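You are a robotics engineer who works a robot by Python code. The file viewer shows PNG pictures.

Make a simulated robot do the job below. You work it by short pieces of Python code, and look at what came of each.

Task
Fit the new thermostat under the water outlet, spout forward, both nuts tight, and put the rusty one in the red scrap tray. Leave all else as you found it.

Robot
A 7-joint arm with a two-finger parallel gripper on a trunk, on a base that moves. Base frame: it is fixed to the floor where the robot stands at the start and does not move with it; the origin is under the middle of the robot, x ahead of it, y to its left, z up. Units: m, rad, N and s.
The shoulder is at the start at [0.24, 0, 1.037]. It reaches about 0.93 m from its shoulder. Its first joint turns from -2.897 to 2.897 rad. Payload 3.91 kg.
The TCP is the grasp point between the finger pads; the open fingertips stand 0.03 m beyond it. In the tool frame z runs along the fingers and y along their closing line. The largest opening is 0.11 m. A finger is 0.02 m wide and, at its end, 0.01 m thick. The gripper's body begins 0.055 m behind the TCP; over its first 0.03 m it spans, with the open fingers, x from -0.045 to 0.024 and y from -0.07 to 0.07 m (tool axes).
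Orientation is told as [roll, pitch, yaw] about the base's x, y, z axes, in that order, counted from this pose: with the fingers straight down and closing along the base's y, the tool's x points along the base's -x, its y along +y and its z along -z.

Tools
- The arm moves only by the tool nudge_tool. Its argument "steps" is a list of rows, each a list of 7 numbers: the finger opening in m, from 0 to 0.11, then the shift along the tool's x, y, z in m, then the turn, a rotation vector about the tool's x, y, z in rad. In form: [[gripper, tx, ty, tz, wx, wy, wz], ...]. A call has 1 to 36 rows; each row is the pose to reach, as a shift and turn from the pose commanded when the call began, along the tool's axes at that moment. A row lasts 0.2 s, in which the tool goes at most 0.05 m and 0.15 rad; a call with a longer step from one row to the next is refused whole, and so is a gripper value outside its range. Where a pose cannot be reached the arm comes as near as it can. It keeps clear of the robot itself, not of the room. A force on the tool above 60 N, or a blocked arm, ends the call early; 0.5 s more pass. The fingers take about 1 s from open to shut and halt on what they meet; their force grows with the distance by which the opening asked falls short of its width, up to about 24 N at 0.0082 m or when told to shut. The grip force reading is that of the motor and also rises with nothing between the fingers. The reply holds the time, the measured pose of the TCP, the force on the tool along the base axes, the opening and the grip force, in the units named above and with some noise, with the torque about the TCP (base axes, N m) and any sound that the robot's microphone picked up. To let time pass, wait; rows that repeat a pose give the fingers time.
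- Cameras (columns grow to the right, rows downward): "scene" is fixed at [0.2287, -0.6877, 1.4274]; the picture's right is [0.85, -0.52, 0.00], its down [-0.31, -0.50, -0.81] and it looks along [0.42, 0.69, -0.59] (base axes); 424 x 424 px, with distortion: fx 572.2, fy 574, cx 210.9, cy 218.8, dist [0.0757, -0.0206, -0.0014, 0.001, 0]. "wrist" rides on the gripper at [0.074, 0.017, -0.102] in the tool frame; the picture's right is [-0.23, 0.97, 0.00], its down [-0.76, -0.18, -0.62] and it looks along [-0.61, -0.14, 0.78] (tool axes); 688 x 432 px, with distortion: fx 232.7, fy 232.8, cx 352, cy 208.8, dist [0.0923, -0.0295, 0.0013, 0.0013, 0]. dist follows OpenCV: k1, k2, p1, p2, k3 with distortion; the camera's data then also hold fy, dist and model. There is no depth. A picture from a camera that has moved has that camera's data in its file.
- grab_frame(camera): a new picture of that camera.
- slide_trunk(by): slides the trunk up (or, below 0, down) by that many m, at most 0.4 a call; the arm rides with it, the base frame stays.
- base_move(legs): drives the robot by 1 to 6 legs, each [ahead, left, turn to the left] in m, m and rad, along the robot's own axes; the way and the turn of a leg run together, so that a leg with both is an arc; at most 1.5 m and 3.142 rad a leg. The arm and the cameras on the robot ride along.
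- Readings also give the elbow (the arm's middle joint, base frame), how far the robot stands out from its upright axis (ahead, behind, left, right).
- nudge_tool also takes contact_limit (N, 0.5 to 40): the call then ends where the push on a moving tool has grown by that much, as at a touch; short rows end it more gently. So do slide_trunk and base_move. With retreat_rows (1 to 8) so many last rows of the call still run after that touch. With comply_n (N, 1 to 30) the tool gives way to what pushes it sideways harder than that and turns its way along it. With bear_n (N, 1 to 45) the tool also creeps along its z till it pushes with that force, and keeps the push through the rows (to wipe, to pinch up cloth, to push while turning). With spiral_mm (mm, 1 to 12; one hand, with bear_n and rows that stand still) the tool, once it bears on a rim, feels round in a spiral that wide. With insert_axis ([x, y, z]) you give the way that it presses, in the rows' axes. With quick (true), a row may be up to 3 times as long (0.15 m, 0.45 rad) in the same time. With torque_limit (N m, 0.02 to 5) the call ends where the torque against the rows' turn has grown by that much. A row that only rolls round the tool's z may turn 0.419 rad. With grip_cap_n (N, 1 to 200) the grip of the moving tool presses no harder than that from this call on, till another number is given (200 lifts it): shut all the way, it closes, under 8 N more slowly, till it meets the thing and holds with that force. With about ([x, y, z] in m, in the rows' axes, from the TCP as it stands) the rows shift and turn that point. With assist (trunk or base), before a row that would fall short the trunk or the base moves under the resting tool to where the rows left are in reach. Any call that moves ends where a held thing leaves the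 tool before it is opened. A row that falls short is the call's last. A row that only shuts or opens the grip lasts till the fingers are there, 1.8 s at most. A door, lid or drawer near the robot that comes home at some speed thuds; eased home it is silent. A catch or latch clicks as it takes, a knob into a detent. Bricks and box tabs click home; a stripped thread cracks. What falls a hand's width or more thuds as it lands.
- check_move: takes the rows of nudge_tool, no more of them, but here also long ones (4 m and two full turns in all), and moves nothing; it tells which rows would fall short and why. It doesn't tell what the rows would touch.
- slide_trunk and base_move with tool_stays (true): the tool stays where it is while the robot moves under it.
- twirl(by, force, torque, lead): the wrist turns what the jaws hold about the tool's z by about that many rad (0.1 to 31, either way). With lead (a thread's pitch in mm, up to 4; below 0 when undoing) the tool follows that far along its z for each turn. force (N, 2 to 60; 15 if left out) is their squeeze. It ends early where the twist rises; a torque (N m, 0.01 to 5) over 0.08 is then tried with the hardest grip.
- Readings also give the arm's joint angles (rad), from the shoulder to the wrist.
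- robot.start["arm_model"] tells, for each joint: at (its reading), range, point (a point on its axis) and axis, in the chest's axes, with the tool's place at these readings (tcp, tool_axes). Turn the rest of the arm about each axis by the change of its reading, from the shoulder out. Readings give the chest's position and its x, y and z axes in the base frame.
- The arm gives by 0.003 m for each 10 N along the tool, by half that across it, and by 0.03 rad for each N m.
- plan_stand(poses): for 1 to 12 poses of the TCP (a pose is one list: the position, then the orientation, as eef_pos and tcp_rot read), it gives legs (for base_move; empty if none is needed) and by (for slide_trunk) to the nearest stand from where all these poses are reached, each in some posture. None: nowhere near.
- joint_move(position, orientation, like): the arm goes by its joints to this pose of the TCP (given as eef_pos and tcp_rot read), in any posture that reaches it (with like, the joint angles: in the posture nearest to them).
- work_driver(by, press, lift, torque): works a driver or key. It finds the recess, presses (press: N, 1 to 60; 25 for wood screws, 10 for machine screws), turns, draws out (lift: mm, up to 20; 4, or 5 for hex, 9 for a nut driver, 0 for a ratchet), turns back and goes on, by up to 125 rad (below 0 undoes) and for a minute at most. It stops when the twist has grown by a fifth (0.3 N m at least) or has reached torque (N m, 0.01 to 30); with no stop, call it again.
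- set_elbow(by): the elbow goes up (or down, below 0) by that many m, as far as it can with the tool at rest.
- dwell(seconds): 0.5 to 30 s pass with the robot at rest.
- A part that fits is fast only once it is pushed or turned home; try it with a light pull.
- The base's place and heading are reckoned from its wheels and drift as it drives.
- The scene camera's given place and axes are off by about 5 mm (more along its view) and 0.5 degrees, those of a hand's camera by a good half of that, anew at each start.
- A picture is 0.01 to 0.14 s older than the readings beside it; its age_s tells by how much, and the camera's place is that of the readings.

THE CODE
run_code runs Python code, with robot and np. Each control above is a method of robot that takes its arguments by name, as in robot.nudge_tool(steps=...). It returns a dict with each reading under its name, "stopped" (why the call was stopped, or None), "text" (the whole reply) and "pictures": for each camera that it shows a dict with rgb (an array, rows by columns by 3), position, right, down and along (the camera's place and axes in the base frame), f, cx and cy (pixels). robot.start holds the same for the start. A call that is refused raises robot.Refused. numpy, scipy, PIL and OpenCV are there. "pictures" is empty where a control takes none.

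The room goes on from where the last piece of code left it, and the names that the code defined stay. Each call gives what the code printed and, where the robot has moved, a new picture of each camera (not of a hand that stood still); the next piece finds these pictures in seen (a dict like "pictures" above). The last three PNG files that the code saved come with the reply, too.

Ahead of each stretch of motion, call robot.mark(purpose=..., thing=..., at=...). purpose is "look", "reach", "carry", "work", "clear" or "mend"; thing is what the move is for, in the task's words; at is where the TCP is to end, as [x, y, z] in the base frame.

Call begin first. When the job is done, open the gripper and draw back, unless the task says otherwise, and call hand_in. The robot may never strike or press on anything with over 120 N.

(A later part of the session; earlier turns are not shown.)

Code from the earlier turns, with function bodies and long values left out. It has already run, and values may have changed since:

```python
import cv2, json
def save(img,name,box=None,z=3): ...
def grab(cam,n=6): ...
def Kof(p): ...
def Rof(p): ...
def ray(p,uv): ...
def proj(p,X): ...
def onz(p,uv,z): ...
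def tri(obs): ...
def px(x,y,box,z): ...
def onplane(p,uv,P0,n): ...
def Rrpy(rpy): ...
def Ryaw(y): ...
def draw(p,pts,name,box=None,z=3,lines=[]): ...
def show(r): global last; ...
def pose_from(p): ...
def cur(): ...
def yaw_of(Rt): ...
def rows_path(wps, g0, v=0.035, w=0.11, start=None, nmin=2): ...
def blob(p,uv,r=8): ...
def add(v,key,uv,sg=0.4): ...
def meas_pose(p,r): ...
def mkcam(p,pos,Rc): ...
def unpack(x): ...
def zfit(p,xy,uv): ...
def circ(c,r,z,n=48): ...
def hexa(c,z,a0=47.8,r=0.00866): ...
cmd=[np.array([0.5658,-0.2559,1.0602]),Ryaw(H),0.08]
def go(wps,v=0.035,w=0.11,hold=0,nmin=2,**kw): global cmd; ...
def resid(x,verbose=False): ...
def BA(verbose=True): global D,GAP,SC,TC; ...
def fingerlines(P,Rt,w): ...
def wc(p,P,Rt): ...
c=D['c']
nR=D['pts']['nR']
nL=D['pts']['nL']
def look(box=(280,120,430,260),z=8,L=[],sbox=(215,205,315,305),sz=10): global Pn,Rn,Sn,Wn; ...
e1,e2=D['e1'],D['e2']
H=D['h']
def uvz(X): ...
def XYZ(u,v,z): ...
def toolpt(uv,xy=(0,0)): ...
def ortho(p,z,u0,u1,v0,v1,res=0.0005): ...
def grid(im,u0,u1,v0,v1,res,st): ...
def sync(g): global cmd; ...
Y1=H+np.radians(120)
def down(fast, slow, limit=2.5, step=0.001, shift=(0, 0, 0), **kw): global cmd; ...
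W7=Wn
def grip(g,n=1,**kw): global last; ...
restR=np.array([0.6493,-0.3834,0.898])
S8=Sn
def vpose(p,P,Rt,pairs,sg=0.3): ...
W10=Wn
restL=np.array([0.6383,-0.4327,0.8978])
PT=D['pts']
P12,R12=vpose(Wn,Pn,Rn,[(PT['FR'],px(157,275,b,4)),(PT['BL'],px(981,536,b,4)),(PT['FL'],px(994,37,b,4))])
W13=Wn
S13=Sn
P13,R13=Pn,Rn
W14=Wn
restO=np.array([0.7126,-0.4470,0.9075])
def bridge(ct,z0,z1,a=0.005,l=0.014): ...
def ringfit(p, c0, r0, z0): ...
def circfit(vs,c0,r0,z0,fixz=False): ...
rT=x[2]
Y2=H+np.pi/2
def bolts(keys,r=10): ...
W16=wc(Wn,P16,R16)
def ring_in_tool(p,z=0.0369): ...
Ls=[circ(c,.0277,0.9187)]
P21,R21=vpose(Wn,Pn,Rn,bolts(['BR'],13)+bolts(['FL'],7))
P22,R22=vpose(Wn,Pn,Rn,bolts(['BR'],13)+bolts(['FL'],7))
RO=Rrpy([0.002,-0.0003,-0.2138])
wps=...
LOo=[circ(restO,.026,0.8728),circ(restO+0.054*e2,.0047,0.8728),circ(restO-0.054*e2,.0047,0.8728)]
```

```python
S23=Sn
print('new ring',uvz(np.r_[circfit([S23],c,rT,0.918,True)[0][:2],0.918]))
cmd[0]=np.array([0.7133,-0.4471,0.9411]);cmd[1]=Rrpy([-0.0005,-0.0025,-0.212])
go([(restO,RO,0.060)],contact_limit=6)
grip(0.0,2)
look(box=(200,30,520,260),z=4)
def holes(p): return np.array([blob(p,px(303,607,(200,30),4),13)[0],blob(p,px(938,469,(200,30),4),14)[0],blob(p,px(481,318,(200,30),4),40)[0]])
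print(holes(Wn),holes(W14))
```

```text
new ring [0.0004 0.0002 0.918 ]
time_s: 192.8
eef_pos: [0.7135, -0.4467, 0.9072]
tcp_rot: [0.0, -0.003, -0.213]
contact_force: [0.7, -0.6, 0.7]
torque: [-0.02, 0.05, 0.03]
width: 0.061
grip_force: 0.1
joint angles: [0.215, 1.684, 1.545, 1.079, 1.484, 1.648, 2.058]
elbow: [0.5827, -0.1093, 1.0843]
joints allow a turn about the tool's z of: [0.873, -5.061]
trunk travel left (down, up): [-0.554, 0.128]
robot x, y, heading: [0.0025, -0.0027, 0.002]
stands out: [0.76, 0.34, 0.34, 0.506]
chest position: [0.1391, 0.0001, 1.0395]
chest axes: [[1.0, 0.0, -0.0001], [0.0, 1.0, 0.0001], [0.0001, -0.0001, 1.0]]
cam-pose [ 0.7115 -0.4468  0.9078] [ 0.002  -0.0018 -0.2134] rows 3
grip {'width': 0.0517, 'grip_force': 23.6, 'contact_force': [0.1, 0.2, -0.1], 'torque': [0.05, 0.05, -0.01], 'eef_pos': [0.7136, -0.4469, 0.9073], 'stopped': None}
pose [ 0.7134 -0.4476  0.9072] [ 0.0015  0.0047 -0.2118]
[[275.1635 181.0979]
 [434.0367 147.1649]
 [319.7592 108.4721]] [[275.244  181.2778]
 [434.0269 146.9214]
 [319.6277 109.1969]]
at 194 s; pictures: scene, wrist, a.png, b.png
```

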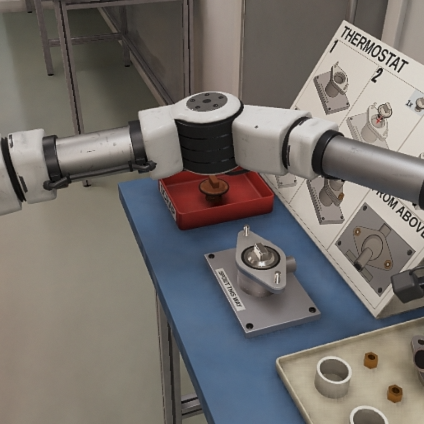

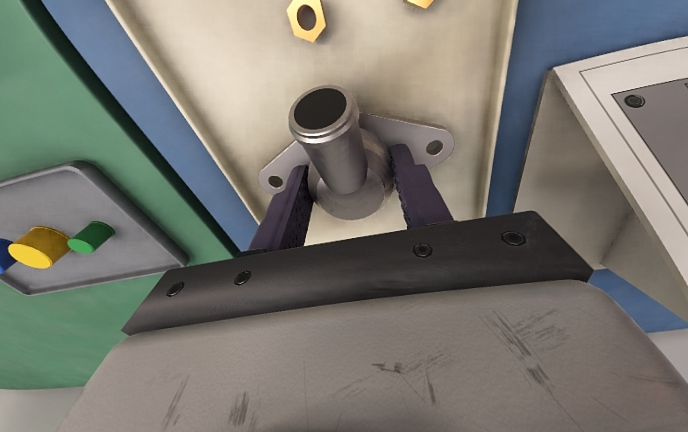

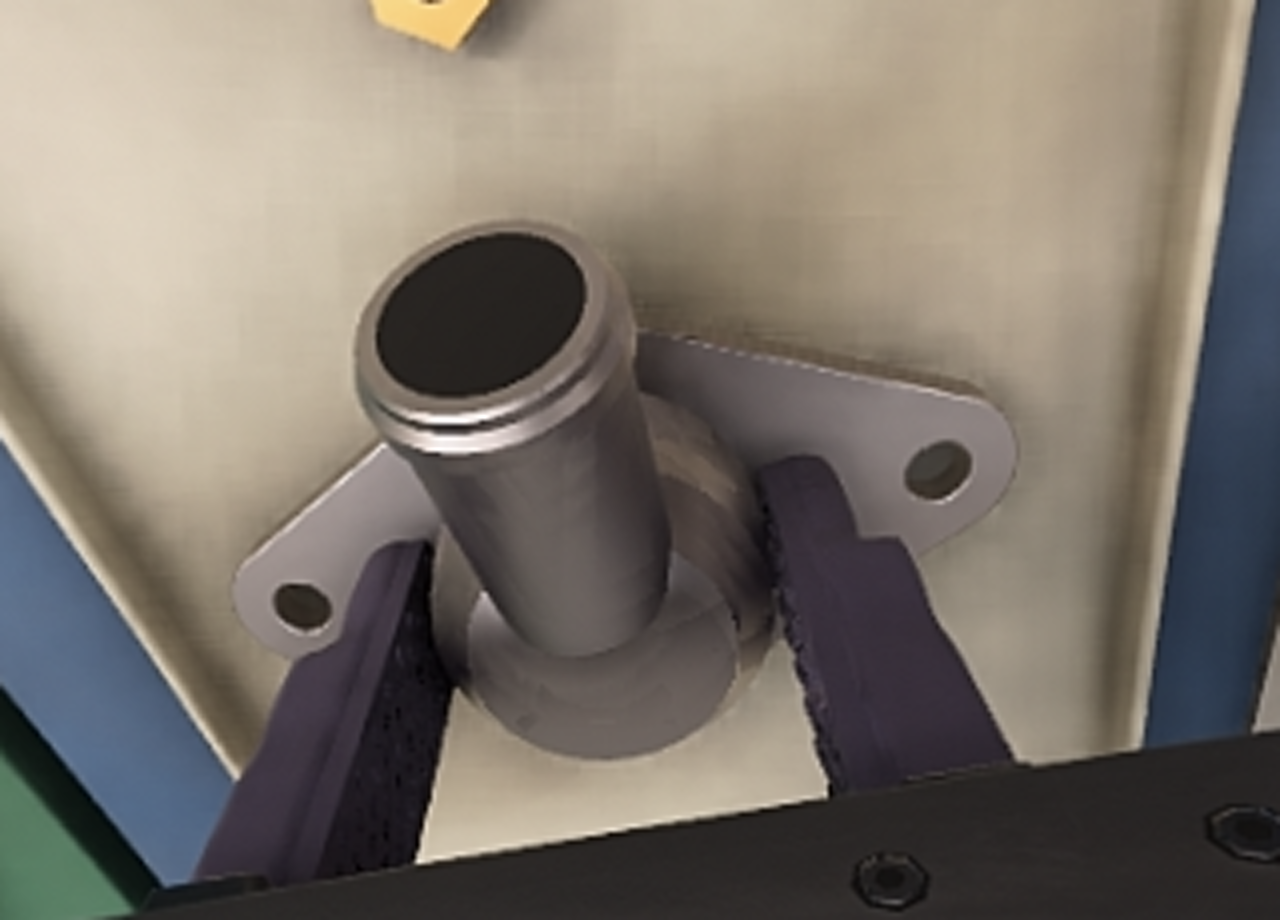

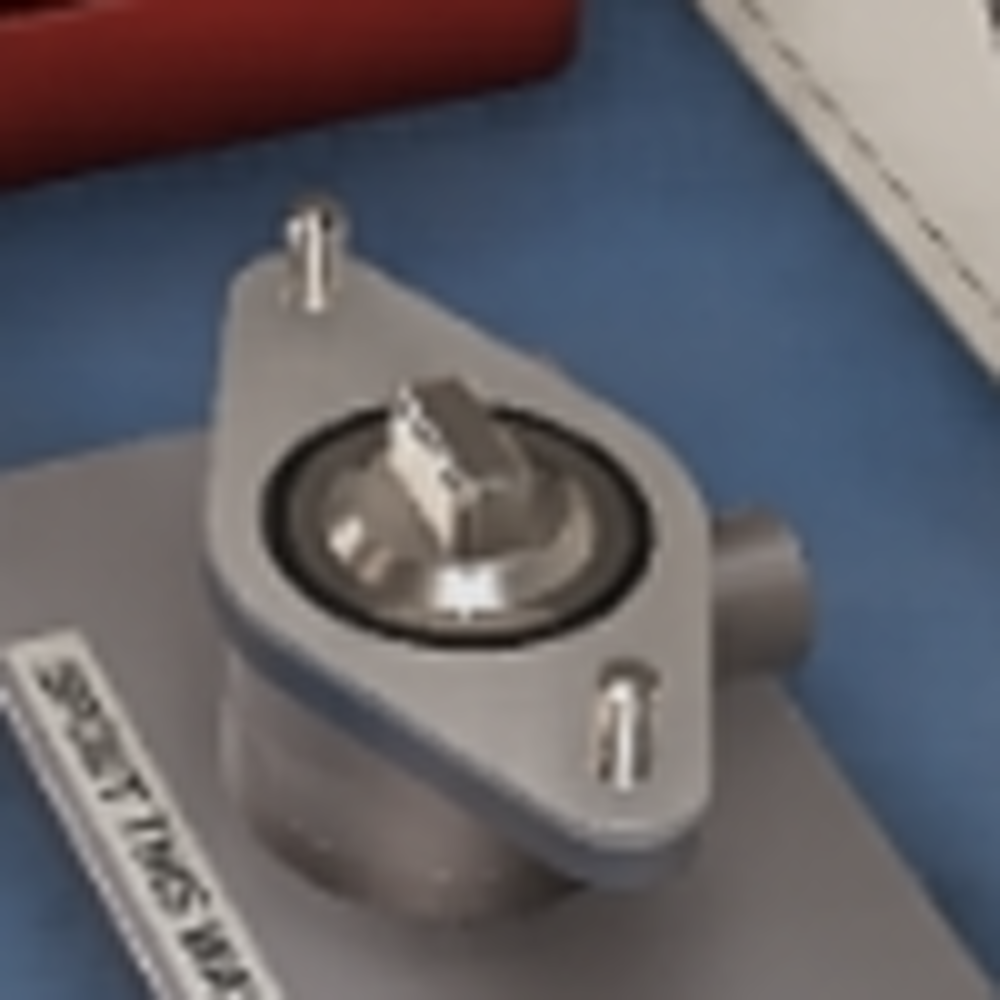

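```python
tO=np.array([0.6123,-0.1970,0.9614])
robot.mark(purpose='carry',thing='water outlet',at=list(tO))
cmd[0]=np.array([0.7128,-0.4471,0.9074]);cmd[1]=Rrpy([0.0015,0.0005,-0.213])
wps=[(cmd[0]+[0,0,0.025],RO,0.0),(XYZ(0.115,-0.21,0.968),RO,0.0),(XYZ(0.035,-0.11,1.002),RO,0.0),(XYZ(0.002,-0.012,1.002),RO,0.0),(tO+[0,0,0.0235],RO,0.0)]
go(wps,v=0.026)
look(box=(200,30,520,260),z=4)
print(holes(Wn)[2],holes(W13)[2])
def match(p,ref,uv,r=11,sr=6):
    z=8;u,v=int(round(uv[0])),int(round(uv[1]))
    up=lambda im,q:cv2.resize(im['rgb'][v-q:v+q+1,u-q:u+q+1].astype(np.float32).mean(2),None,fx=z,fy=z,interpolation=cv2.INTER_CUBIC)
    m=cv2.matchTemplate(up(p,r+sr),up(ref,r),cv2.TM_CCOEFF_NORMED); _,mx,_,l=cv2.minMaxLoc(m)
    return np.array(l)/z-sr,round(mx,3)
for n,uv in [('FR',px(201,242,(200,30),4)),('FL',px(953,25,(200,30),4)),('earL',px(960,460,(200,30),4)),('earR',px(285,605,(200,30),4))]: print(n,match(Wn,W13,uv))
print('scene hole',match(Sn,S13,px(640,595,(215,205),10),5),'spout',match(Sn,S13,px(140,130,(215,205),10),8))
```

```text
time_s: 198.0
eef_pos: [0.6116, -0.1951, 0.9845]
tcp_rot: [0.001, 0.002, -0.212]
contact_force: [0.4, 0.0, -1.7]
torque: [-0.01, 0.02, -0.01]
width: 0.0517
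grip_force: 24.3
joint angles: [-0.555, 1.794, 1.302, 2.004, 1.25, 1.716, 1.852]
elbow: [0.5517, 0.1559, 1.1288]
joints allow a turn about the tool's z of: [1.222, -4.887]
trunk travel left (down, up): [-0.554, 0.128]
robot x, y, heading: [0.0025, -0.0027, 0.002]
stands out: [0.66, 0.34, 0.34, 0.34]
chest position: [0.1399, -0.0006, 1.0378]
chest axes: [[1.0, 0.0, -0.0001], [0.0, 1.0, 0.0], [0.0001, 0.0, 1.0]]
cam-pose [ 0.6128 -0.1967  0.9853] [ 0.0024  0.0017 -0.212 ] rows 18
pose [ 0.6122 -0.1959  0.9849] [ 0.0018  0.0018 -0.212 ]
[319.7529 108.4563] [319.5673 109.1805]
FR (array([-0.625,  1.375]), 0.986)
FL (array([-0.625,  1.75 ]), 0.992)
earL (array([0.125, 0.25 ]), 0.977)
earR (array([ 0.   , -0.125]), 0.995)
scene hole (array([-0.75,  0.  ]), 0.957) spout (array([-0.75 ,  0.125]), 0.972)
at 198 s; pictures: scene, wrist, a.png, b.png
```

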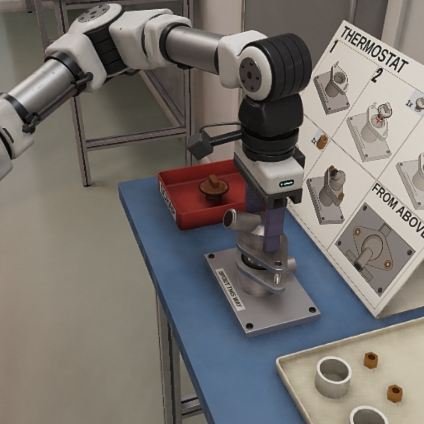

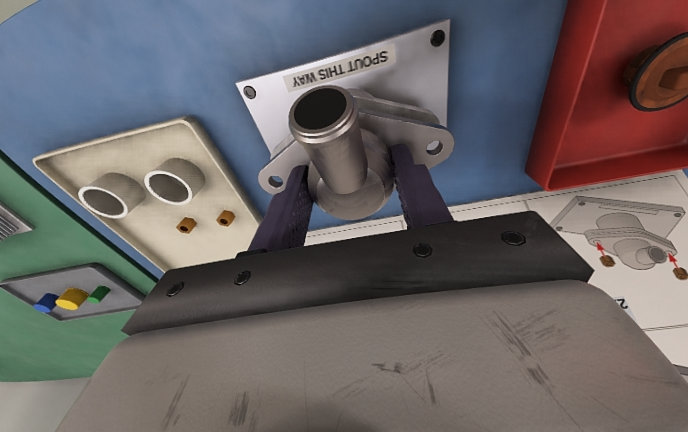

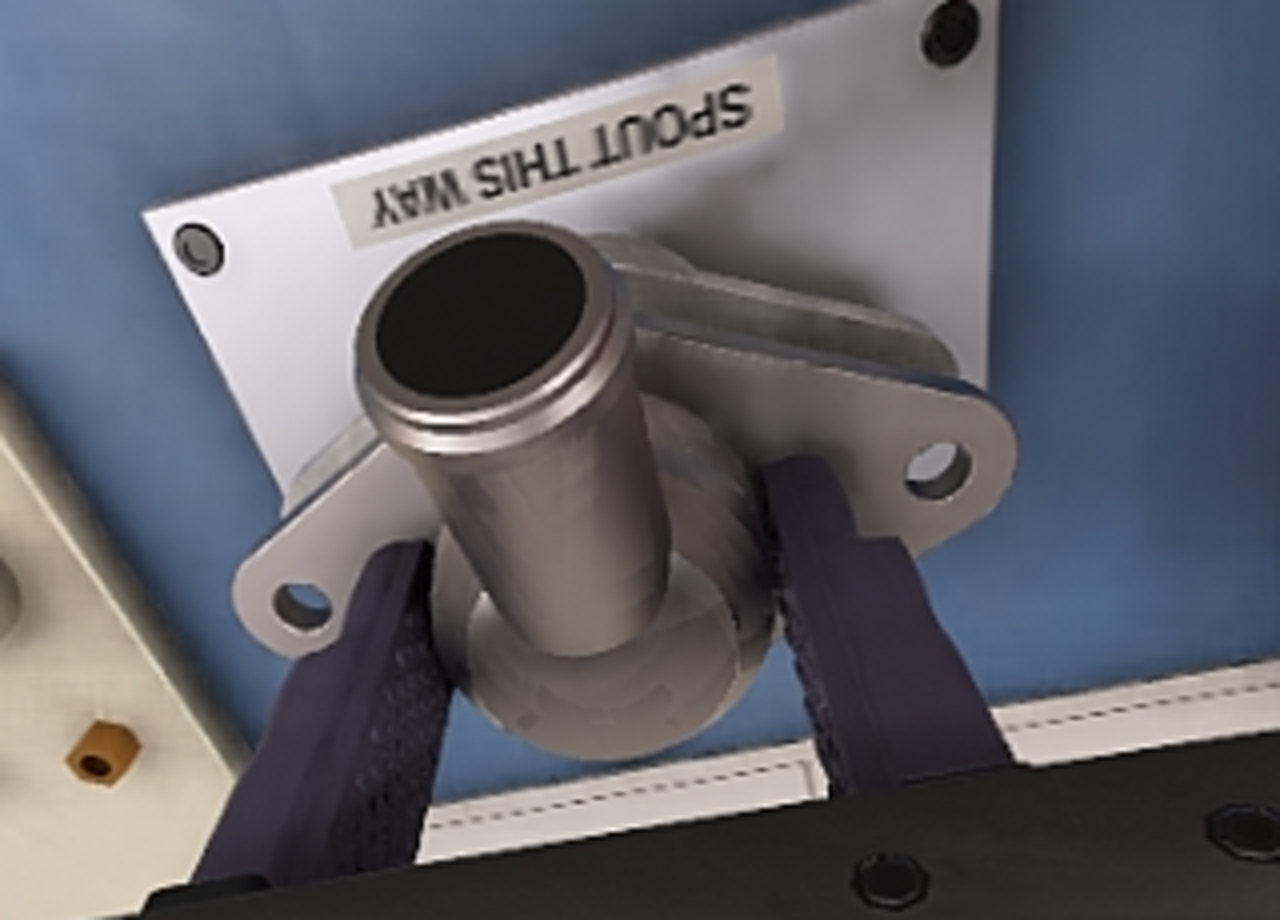

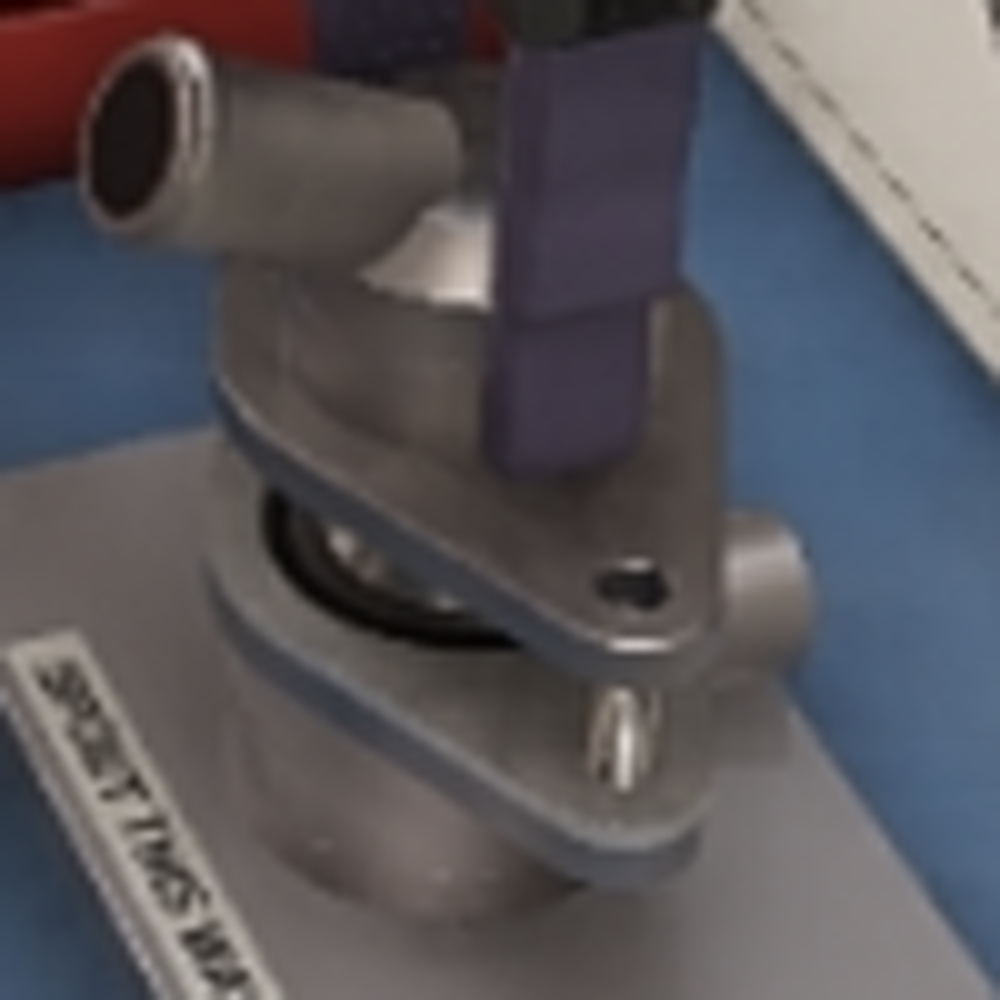

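```python
b=(200,30)
fr=np.array(px(201,242,b,4));fl=blob(W13,px(953,25,b,4),14)[0]
Pa,Ra=vpose(W13,P13,R13,[(PT['FR'],fr),(PT['FL'],fl)])
Pb,Rb=vpose(Wn,Pn,Rn,[(PT['FR'],fr+[-0.625,1.375]),(PT['FL'],fl+[-0.625,1.75])])
hT=[onz(TC,uv,0.0347) for uv in([275.16,181.1],[434.04,147.16])];print(hT)
for P_,R_ in((P12,R12),(Pa,Ra),(Pb,Rb)): print([(P_+R_@h)[:2]-n_[:2] for h,n_ in zip(hT,(nR,nL))])
err=np.mean([(Pb+Rb@h)-n_ for h,n_ in zip(hT,(nR,nL))],0);err[2]=0
sh=-np.clip(err,-0.001,0.001)*0.8;print(sh)
down(0.004,0.024,limit=5,step=0.0015,shift=sh)
look(box=(200,30,520,260),z=4)
```

```text
vpose [ 0.6124 -0.1976  0.9858] res [-0.1   0.35  0.01 -0.2 ]
vpose [ 0.6121 -0.1967  0.985 ] res [-0.06  0.08 -0.05 -0.04]
[array([-0.0001, -0.0538,  0.0347]), array([-0.0003,  0.0541,  0.0347])]
[array([-0.0003, -0.0002]), array([-0.    , -0.0007])]
[array([-0.    , -0.0006]), array([ 0.0002, -0.001 ])]
[array([-0.0003,  0.0004]), array([-0.0003, -0.    ])]
[ 0.0002 -0.0001 -0.    ]
time_s: 202.1
eef_pos: [0.6117, -0.1968, 0.9602]
tcp_rot: [0.001, 0.002, -0.211]
contact_force: [0.3, 0.0, 0.4]
torque: [-0.06, 0.04, -0.03]
width: 0.0517
grip_force: 23.9
joint angles: [-0.557, 1.766, 1.344, 2.026, 1.292, 1.686, 1.847]
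elbow: [0.5569, 0.1543, 1.1162]
joints allow a turn about the tool's z of: [1.222, -4.887]
trunk travel left (down, up): [-0.553, 0.129]
robot x, y, heading: [0.0025, -0.0027, 0.002]
stands out: [0.66, 0.34, 0.34, 0.34]
chest position: [0.1398, -0.0006, 1.0377]
chest axes: [[1.0, 0.0, 0.0], [0.0, 1.0, 0.0], [0.0, 0.0, 1.0]]
stopped in row 17: the force on the tool changed by as much as was asked; the commanded pose now lies on the row's line, as far along as the tool got
cmd [ 0.6125 -0.1971  0.9609]
pose [ 0.6126 -0.1968  0.961 ] [ 0.0017  0.0015 -0.2125]
at 202 s; pictures: scene, wrist, a.png, b.png
```

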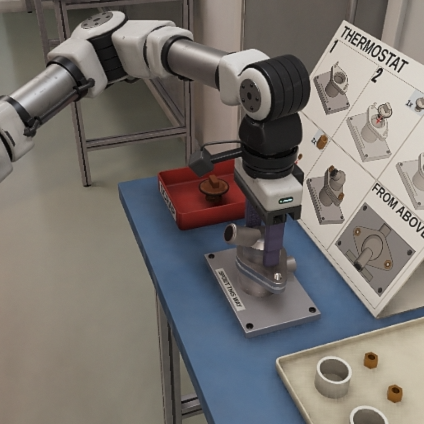

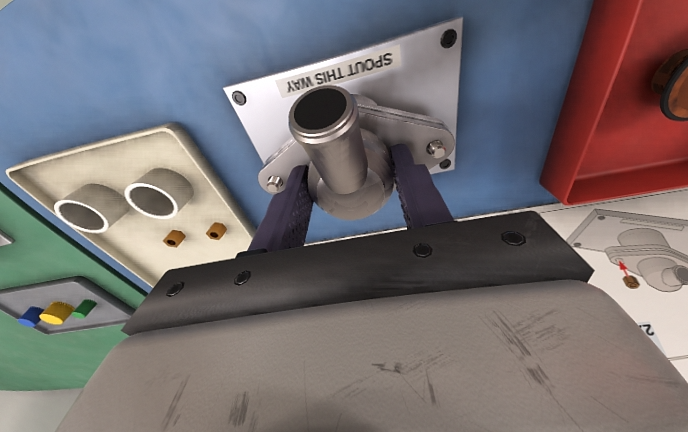

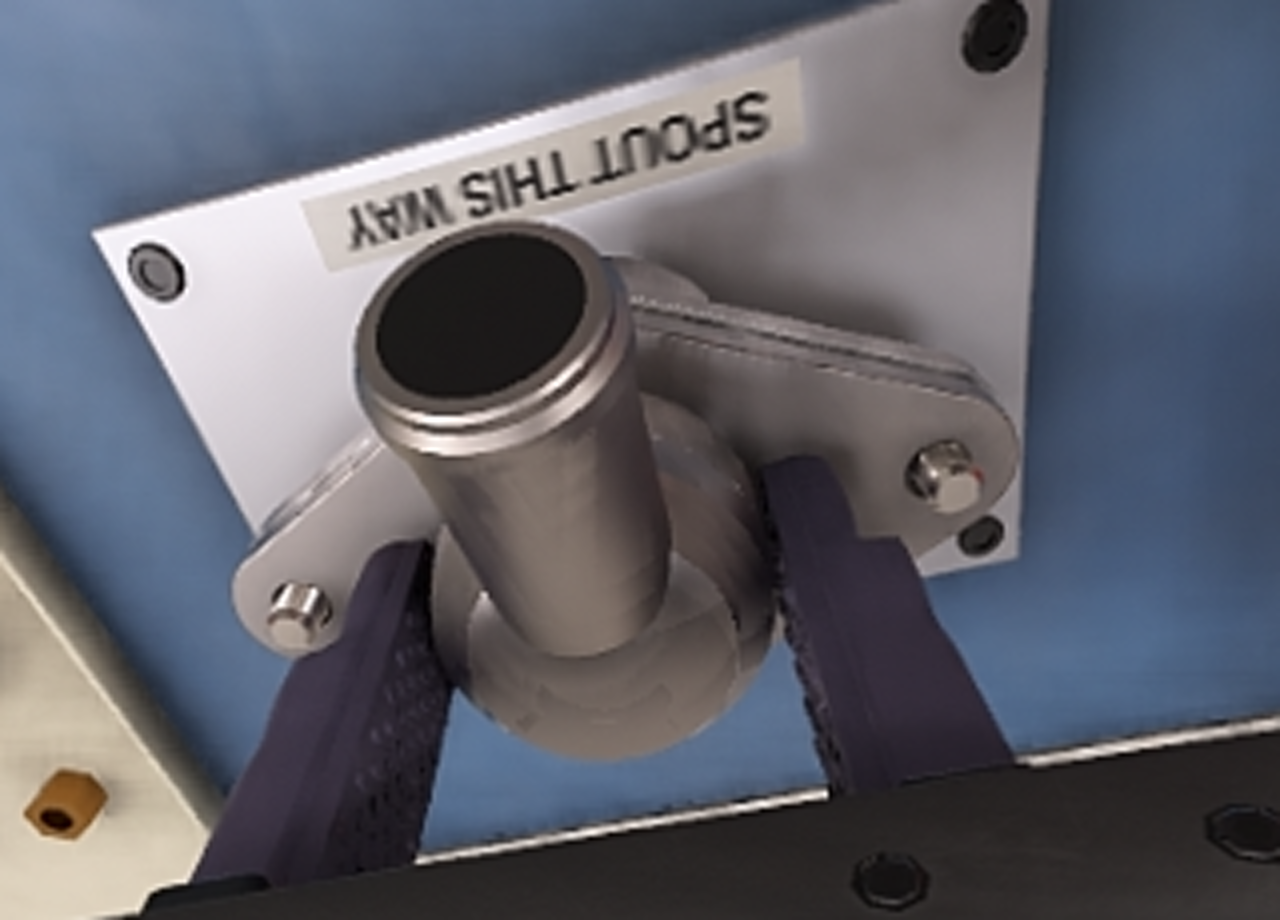

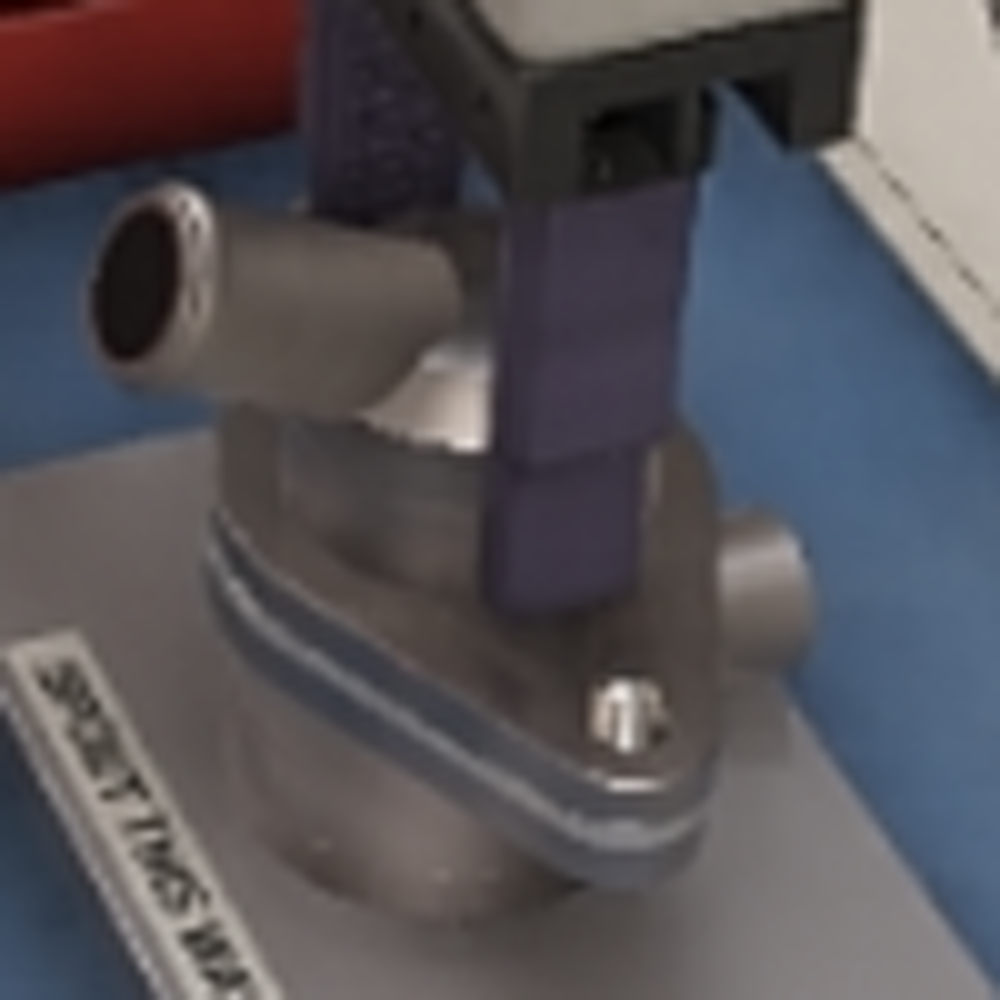

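```python
robot.mark(purpose='clear',thing='water outlet',at=list(cmd[0]+[0,0,0.045]))
grip(0.064)
robot.mark(purpose='reach',thing='right nut',at=list(restR))
cmd[1]=Rrpy([0.0017,0.0012,-0.2125])
wps=[(cmd[0]+[0,0,0.042],Ryaw(H),0.064),(XYZ(0.012,-0.025,1.02),Ryaw(H+0.2),0.06),(XYZ(0.058,-0.135,0.99),Ryaw(H+1.45),0.03),(restR+[0,0,0.02],Ryaw(Y1),0.024)]
go(wps,w=0.14)
ztr=0.898-0.0225
a0=np.degrees(Y1)
LN=[hexa(restR,ztr,a0),hexa(restR,ztr-.012,a0),hexa(restL,ztr,a0),hexa(restL,ztr-.012,a0)]
look(box=(280,40,430,240),z=6,L=LN)
print('outlet vs start',[match(Sn,dict(rgb=S8['rgb']),px(*q,(215,205),10),8) for q in[(135,285),(625,760)]])
```

```text
grip {'width': 0.0639, 'grip_force': 0.0, 'contact_force': [0.1, -0.1, -0.5], 'torque': [0.0, 0.04, 0.0], 'eef_pos': [0.6117, -0.1968, 0.9602], 'stopped': None}
time_s: 207.7
eef_pos: [0.6482, -0.3834, 0.9163]
tcp_rot: [0.0, -0.004, 1.884]
contact_force: [0.1, 0.7, 0.3]
torque: [0.0, -0.01, -0.01]
width: 0.0238
grip_force: 0.0
joint angles: [-0.017, 1.894, 1.695, 1.534, 1.241, 1.468, -0.222]
elbow: [0.5815, -0.0277, 1.1456]
joints allow a turn about the tool's z of: [3.142, -2.793]
trunk travel left (down, up): [-0.553, 0.129]
robot x, y, heading: [0.0025, -0.0027, 0.002]
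stands out: [0.71, 0.34, 0.34, 0.484]
chest position: [0.1398, -0.0005, 1.038]
chest axes: [[1.0, 0.0, 0.0], [0.0, 1.0, -0.0001], [0.0, 0.0001, 1.0]]
cam-pose [ 0.6484 -0.3839  0.9179] [ 0.0002 -0.0028  1.8833] rows 22
pose [ 0.6483 -0.3836  0.9171] [ 0.0001 -0.0033  1.8836]
outlet vs start [(array([0.625, 0.   ]), 0.941), (array([0., 0.]), 0.916)]
at 208 s; pictures: scene, wrist, a.png, b.png
```

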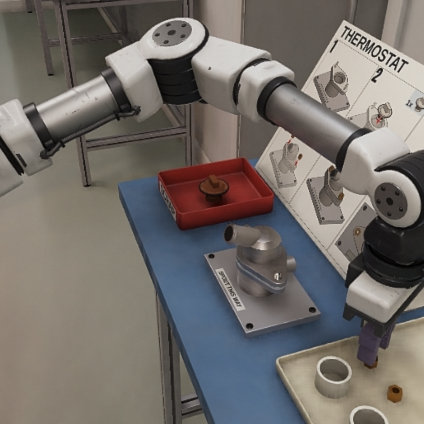

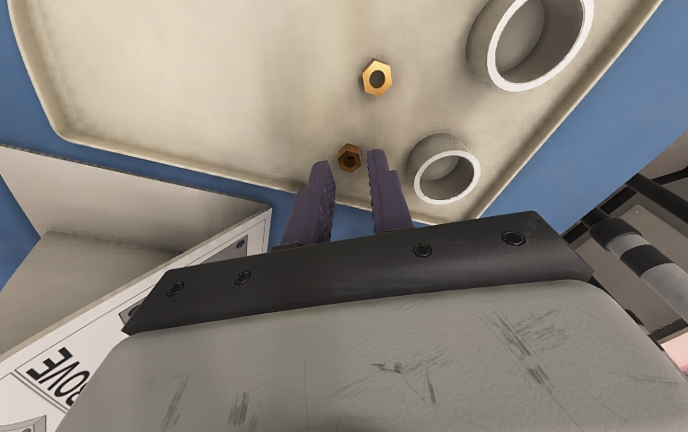

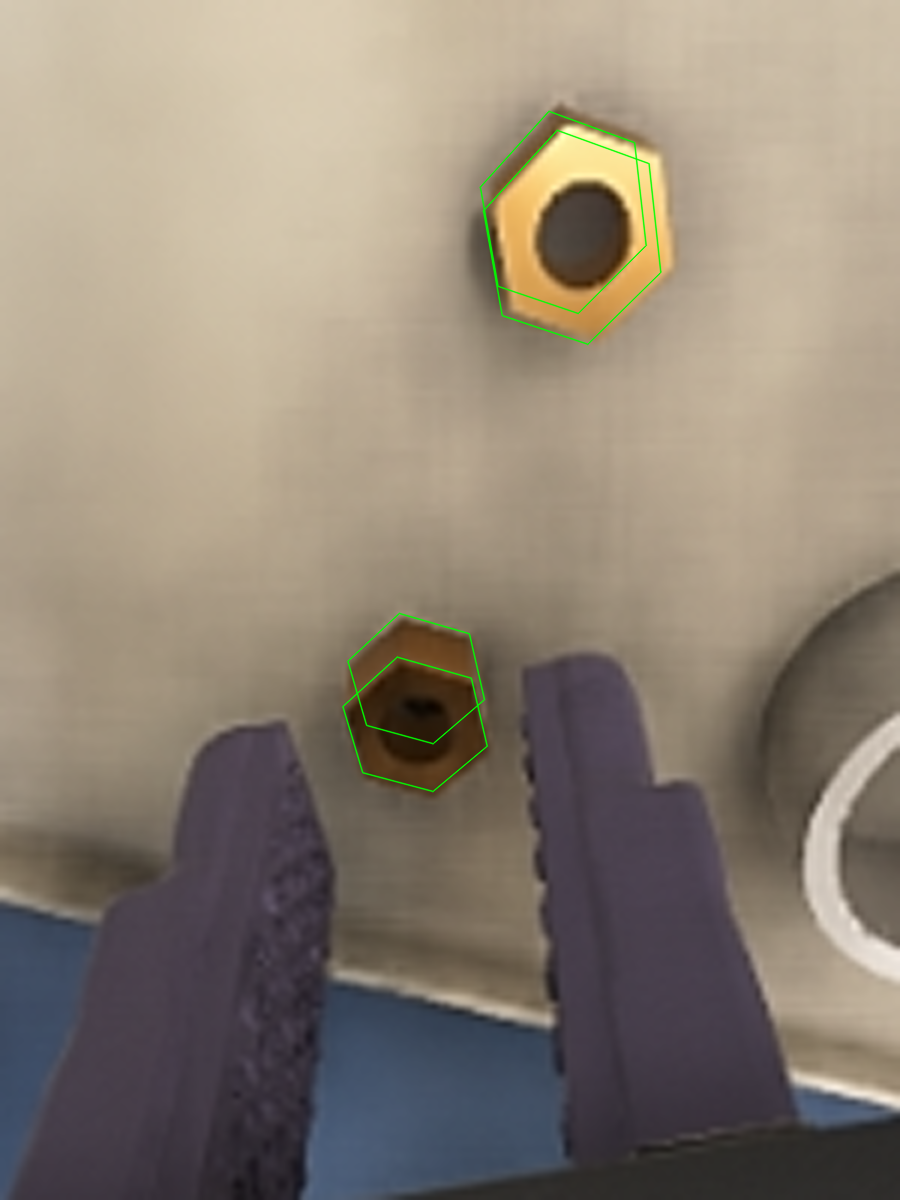

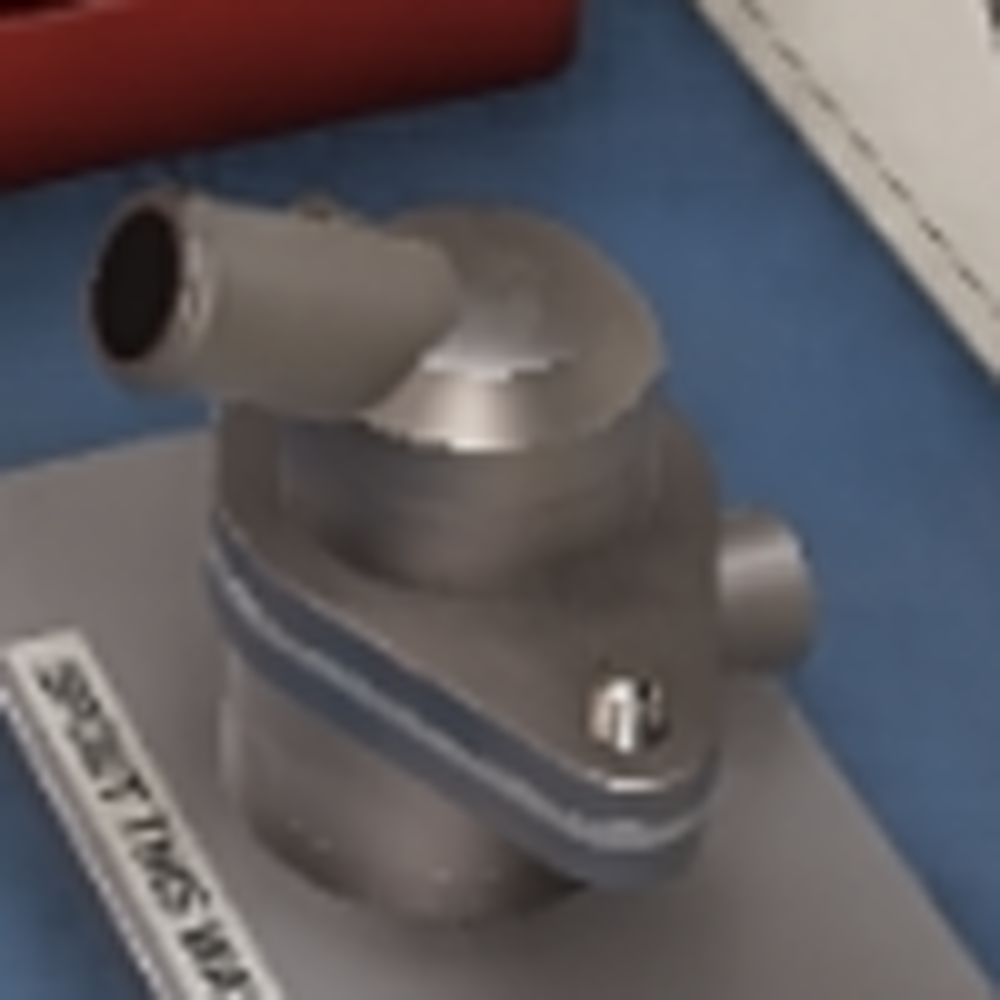

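```python
q=onz(Wn,px(417,728,(280,40),6),ztr);qL=onz(Wn,px(583,234,(280,40),6),ztr);print(q,qL,Pn)
Pv=Pn-np.r_[q[:2]-restR[:2],0]
restL[:2]=(restL[:2]+qL[:2]-(q[:2]-restR[:2]))/2
cmd[0]=0.4*cmd[0]+0.6*Pv;cmd[1]=Rrpy([0,-0.002,Y1+0.001])
go([(restR,Ryaw(Y1),0.021)],contact_limit=6)
grip(0.0,2)
look()
def nutpix(p): return blob(p,(350.2,175),9)
print(nutpix(Wn),nutpix(W7),nutpix(W10))
print(onz(TC,nutpix(Wn)[0],0.0225))
```

```text
[ 0.6491 -0.3832  0.8755] [ 0.6375 -0.4334  0.8755] [ 0.6483 -0.3836  0.9171]
time_s: 209.1
eef_pos: [0.6499, -0.3823, 0.8971]
tcp_rot: [0.002, -0.003, 1.882]
contact_force: [0.4, -0.3, 0.3]
torque: [0.01, 0.0, 0.01]
width: 0.0208
grip_force: 0.0
joint angles: [-0.017, 1.869, 1.717, 1.546, 1.265, 1.442, -0.229]
elbow: [0.5841, -0.0273, 1.138]
joints allow a turn about the tool's z of: [3.142, -2.793]
trunk travel left (down, up): [-0.553, 0.129]
robot x, y, heading: [0.0025, -0.0027, 0.002]
stands out: [0.71, 0.34, 0.34, 0.483]
chest position: [0.1398, -0.0006, 1.038]
chest axes: [[1.0, 0.0, 0.0], [0.0, 1.0, 0.0], [0.0, 0.0, 1.0]]
cam-pose [ 0.6491 -0.383   0.8983] [-0.0005 -0.003   1.8832] rows 2
grip {'width': 0.014, 'grip_force': 24.0, 'contact_force': [-0.1, 0.2, -1.0], 'torque': [-0.01, -0.03, 0.0], 'eef_pos': [0.6499, -0.3823, 0.897], 'stopped': None}
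pose [ 0.6495 -0.3827  0.8977] [ 0.0005 -0.0031  1.8827]
(array([349.8507, 175.269 ]), 11.625205039978027, 13.346458435058594) (array([350.0819, 175.0277]), 11.681082725524902, 13.120942115783691) (array([350.0352, 175.2495]), 11.720254898071289, 13.13595962524414)
[-0.0005 -0.0002  0.0225]
at 210 s; pictures: scene, wrist, a.png, b.png
```

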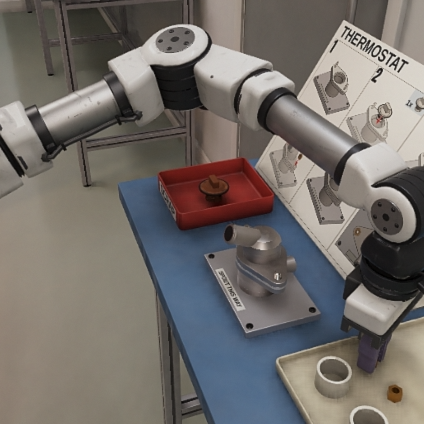

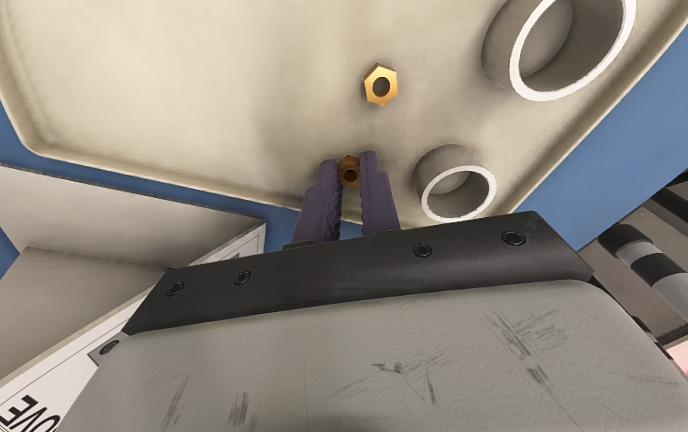

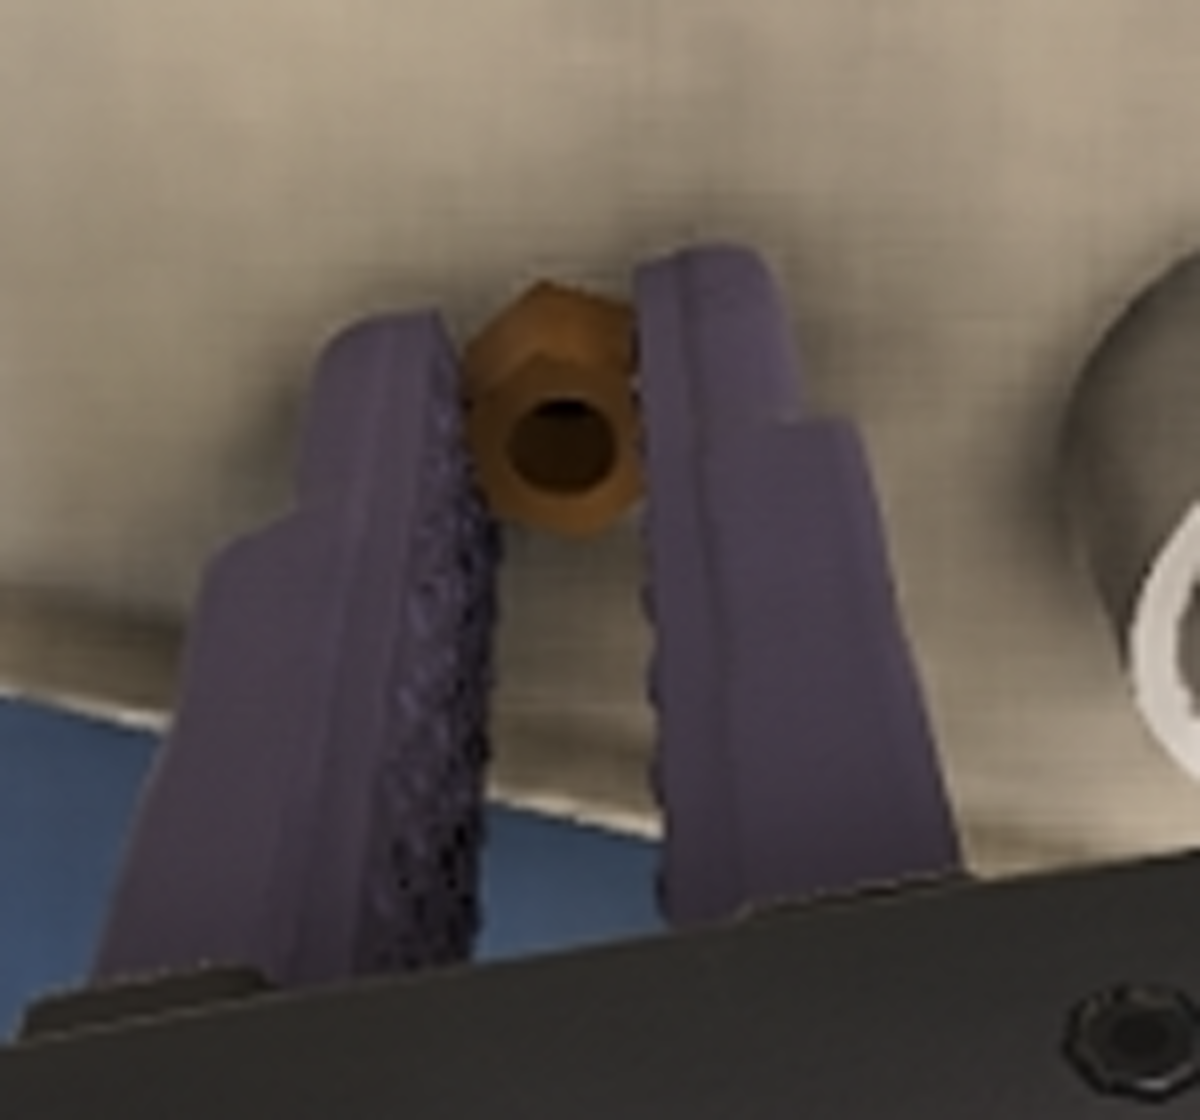

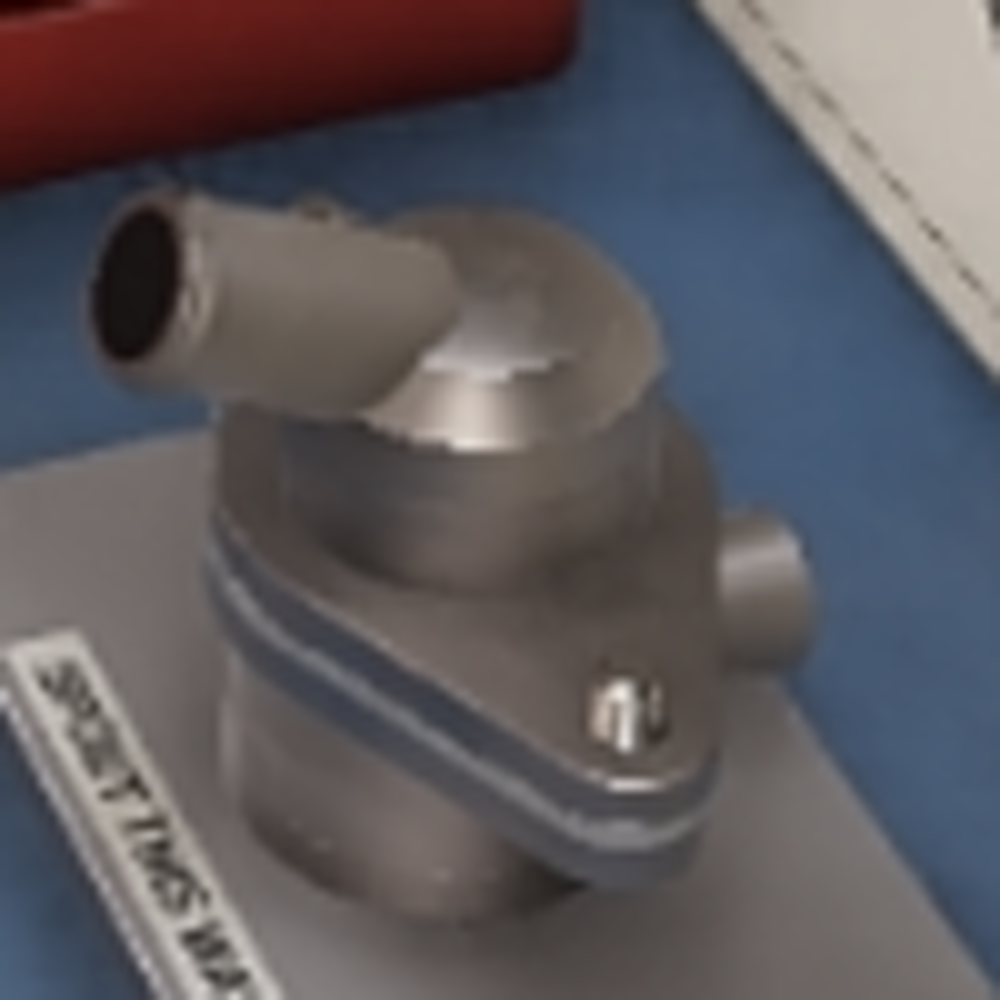

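```python
Y3=H+np.pi
robot.mark(purpose='carry',thing='right nut',at=[nR[0],nR[1],0.967])
cmd[1]=Rrpy([0.0005,-0.002,Y1+0.0005]);cmd[0]=np.array([0.6494,-0.3831,0.8978])
wps=[(cmd[0]+[0,0,0.03],Ryaw(Y1+0.05),0.0),(XYZ(0.04,-0.12,0.982),Ryaw(Y1+0.55),0.0),(XYZ(0.004,-0.061,0.99),Ryaw(Y3-0.06),0.0),(np.r_[nR[:2],0.976],Ryaw(Y3),0.0)]
go(wps,v=0.025,w=0.12)
Lst=lambda n_:[circ(n_,.003,0.935),circ(n_,.004,0.9267)]
look(L=Lst(nR))
draw(Wn,[PT['BL'],PT['BR']],'c.png',(140,20,400,220),5,Lst(nL))
```

```text
time_s: 213.3
eef_pos: [0.6012, -0.2479, 0.9752]
tcp_rot: [0.003, 0.004, 2.925]
contact_force: [-0.4, 0.0, 0.1]
torque: [0.0, 0.0, 0.02]
width: 0.014
grip_force: 24.1
joint angles: [-0.431, 1.878, 1.395, 1.958, 1.222, 1.607, -1.346]
elbow: [0.5657, 0.1145, 1.1524]
joints allow a turn about the tool's z of: [4.363, -1.745]
trunk travel left (down, up): [-0.553, 0.129]
robot x, y, heading: [0.0025, -0.0027, 0.002]
stands out: [0.696, 0.34, 0.34, 0.34]
chest position: [0.1399, -0.0006, 1.0379]
chest axes: [[1.0, 0.0, -0.0001], [0.0, 1.0, 0.0], [0.0001, 0.0, 1.0]]
cam-pose [ 0.5997 -0.2501  0.976 ] [0.0038 0.0032 2.9242] rows 14
pose [ 0.6005 -0.249   0.9756] [0.0035 0.0035 2.9245]
at 213 s; pictures: scene, wrist, a.png, b.png, c.png
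```

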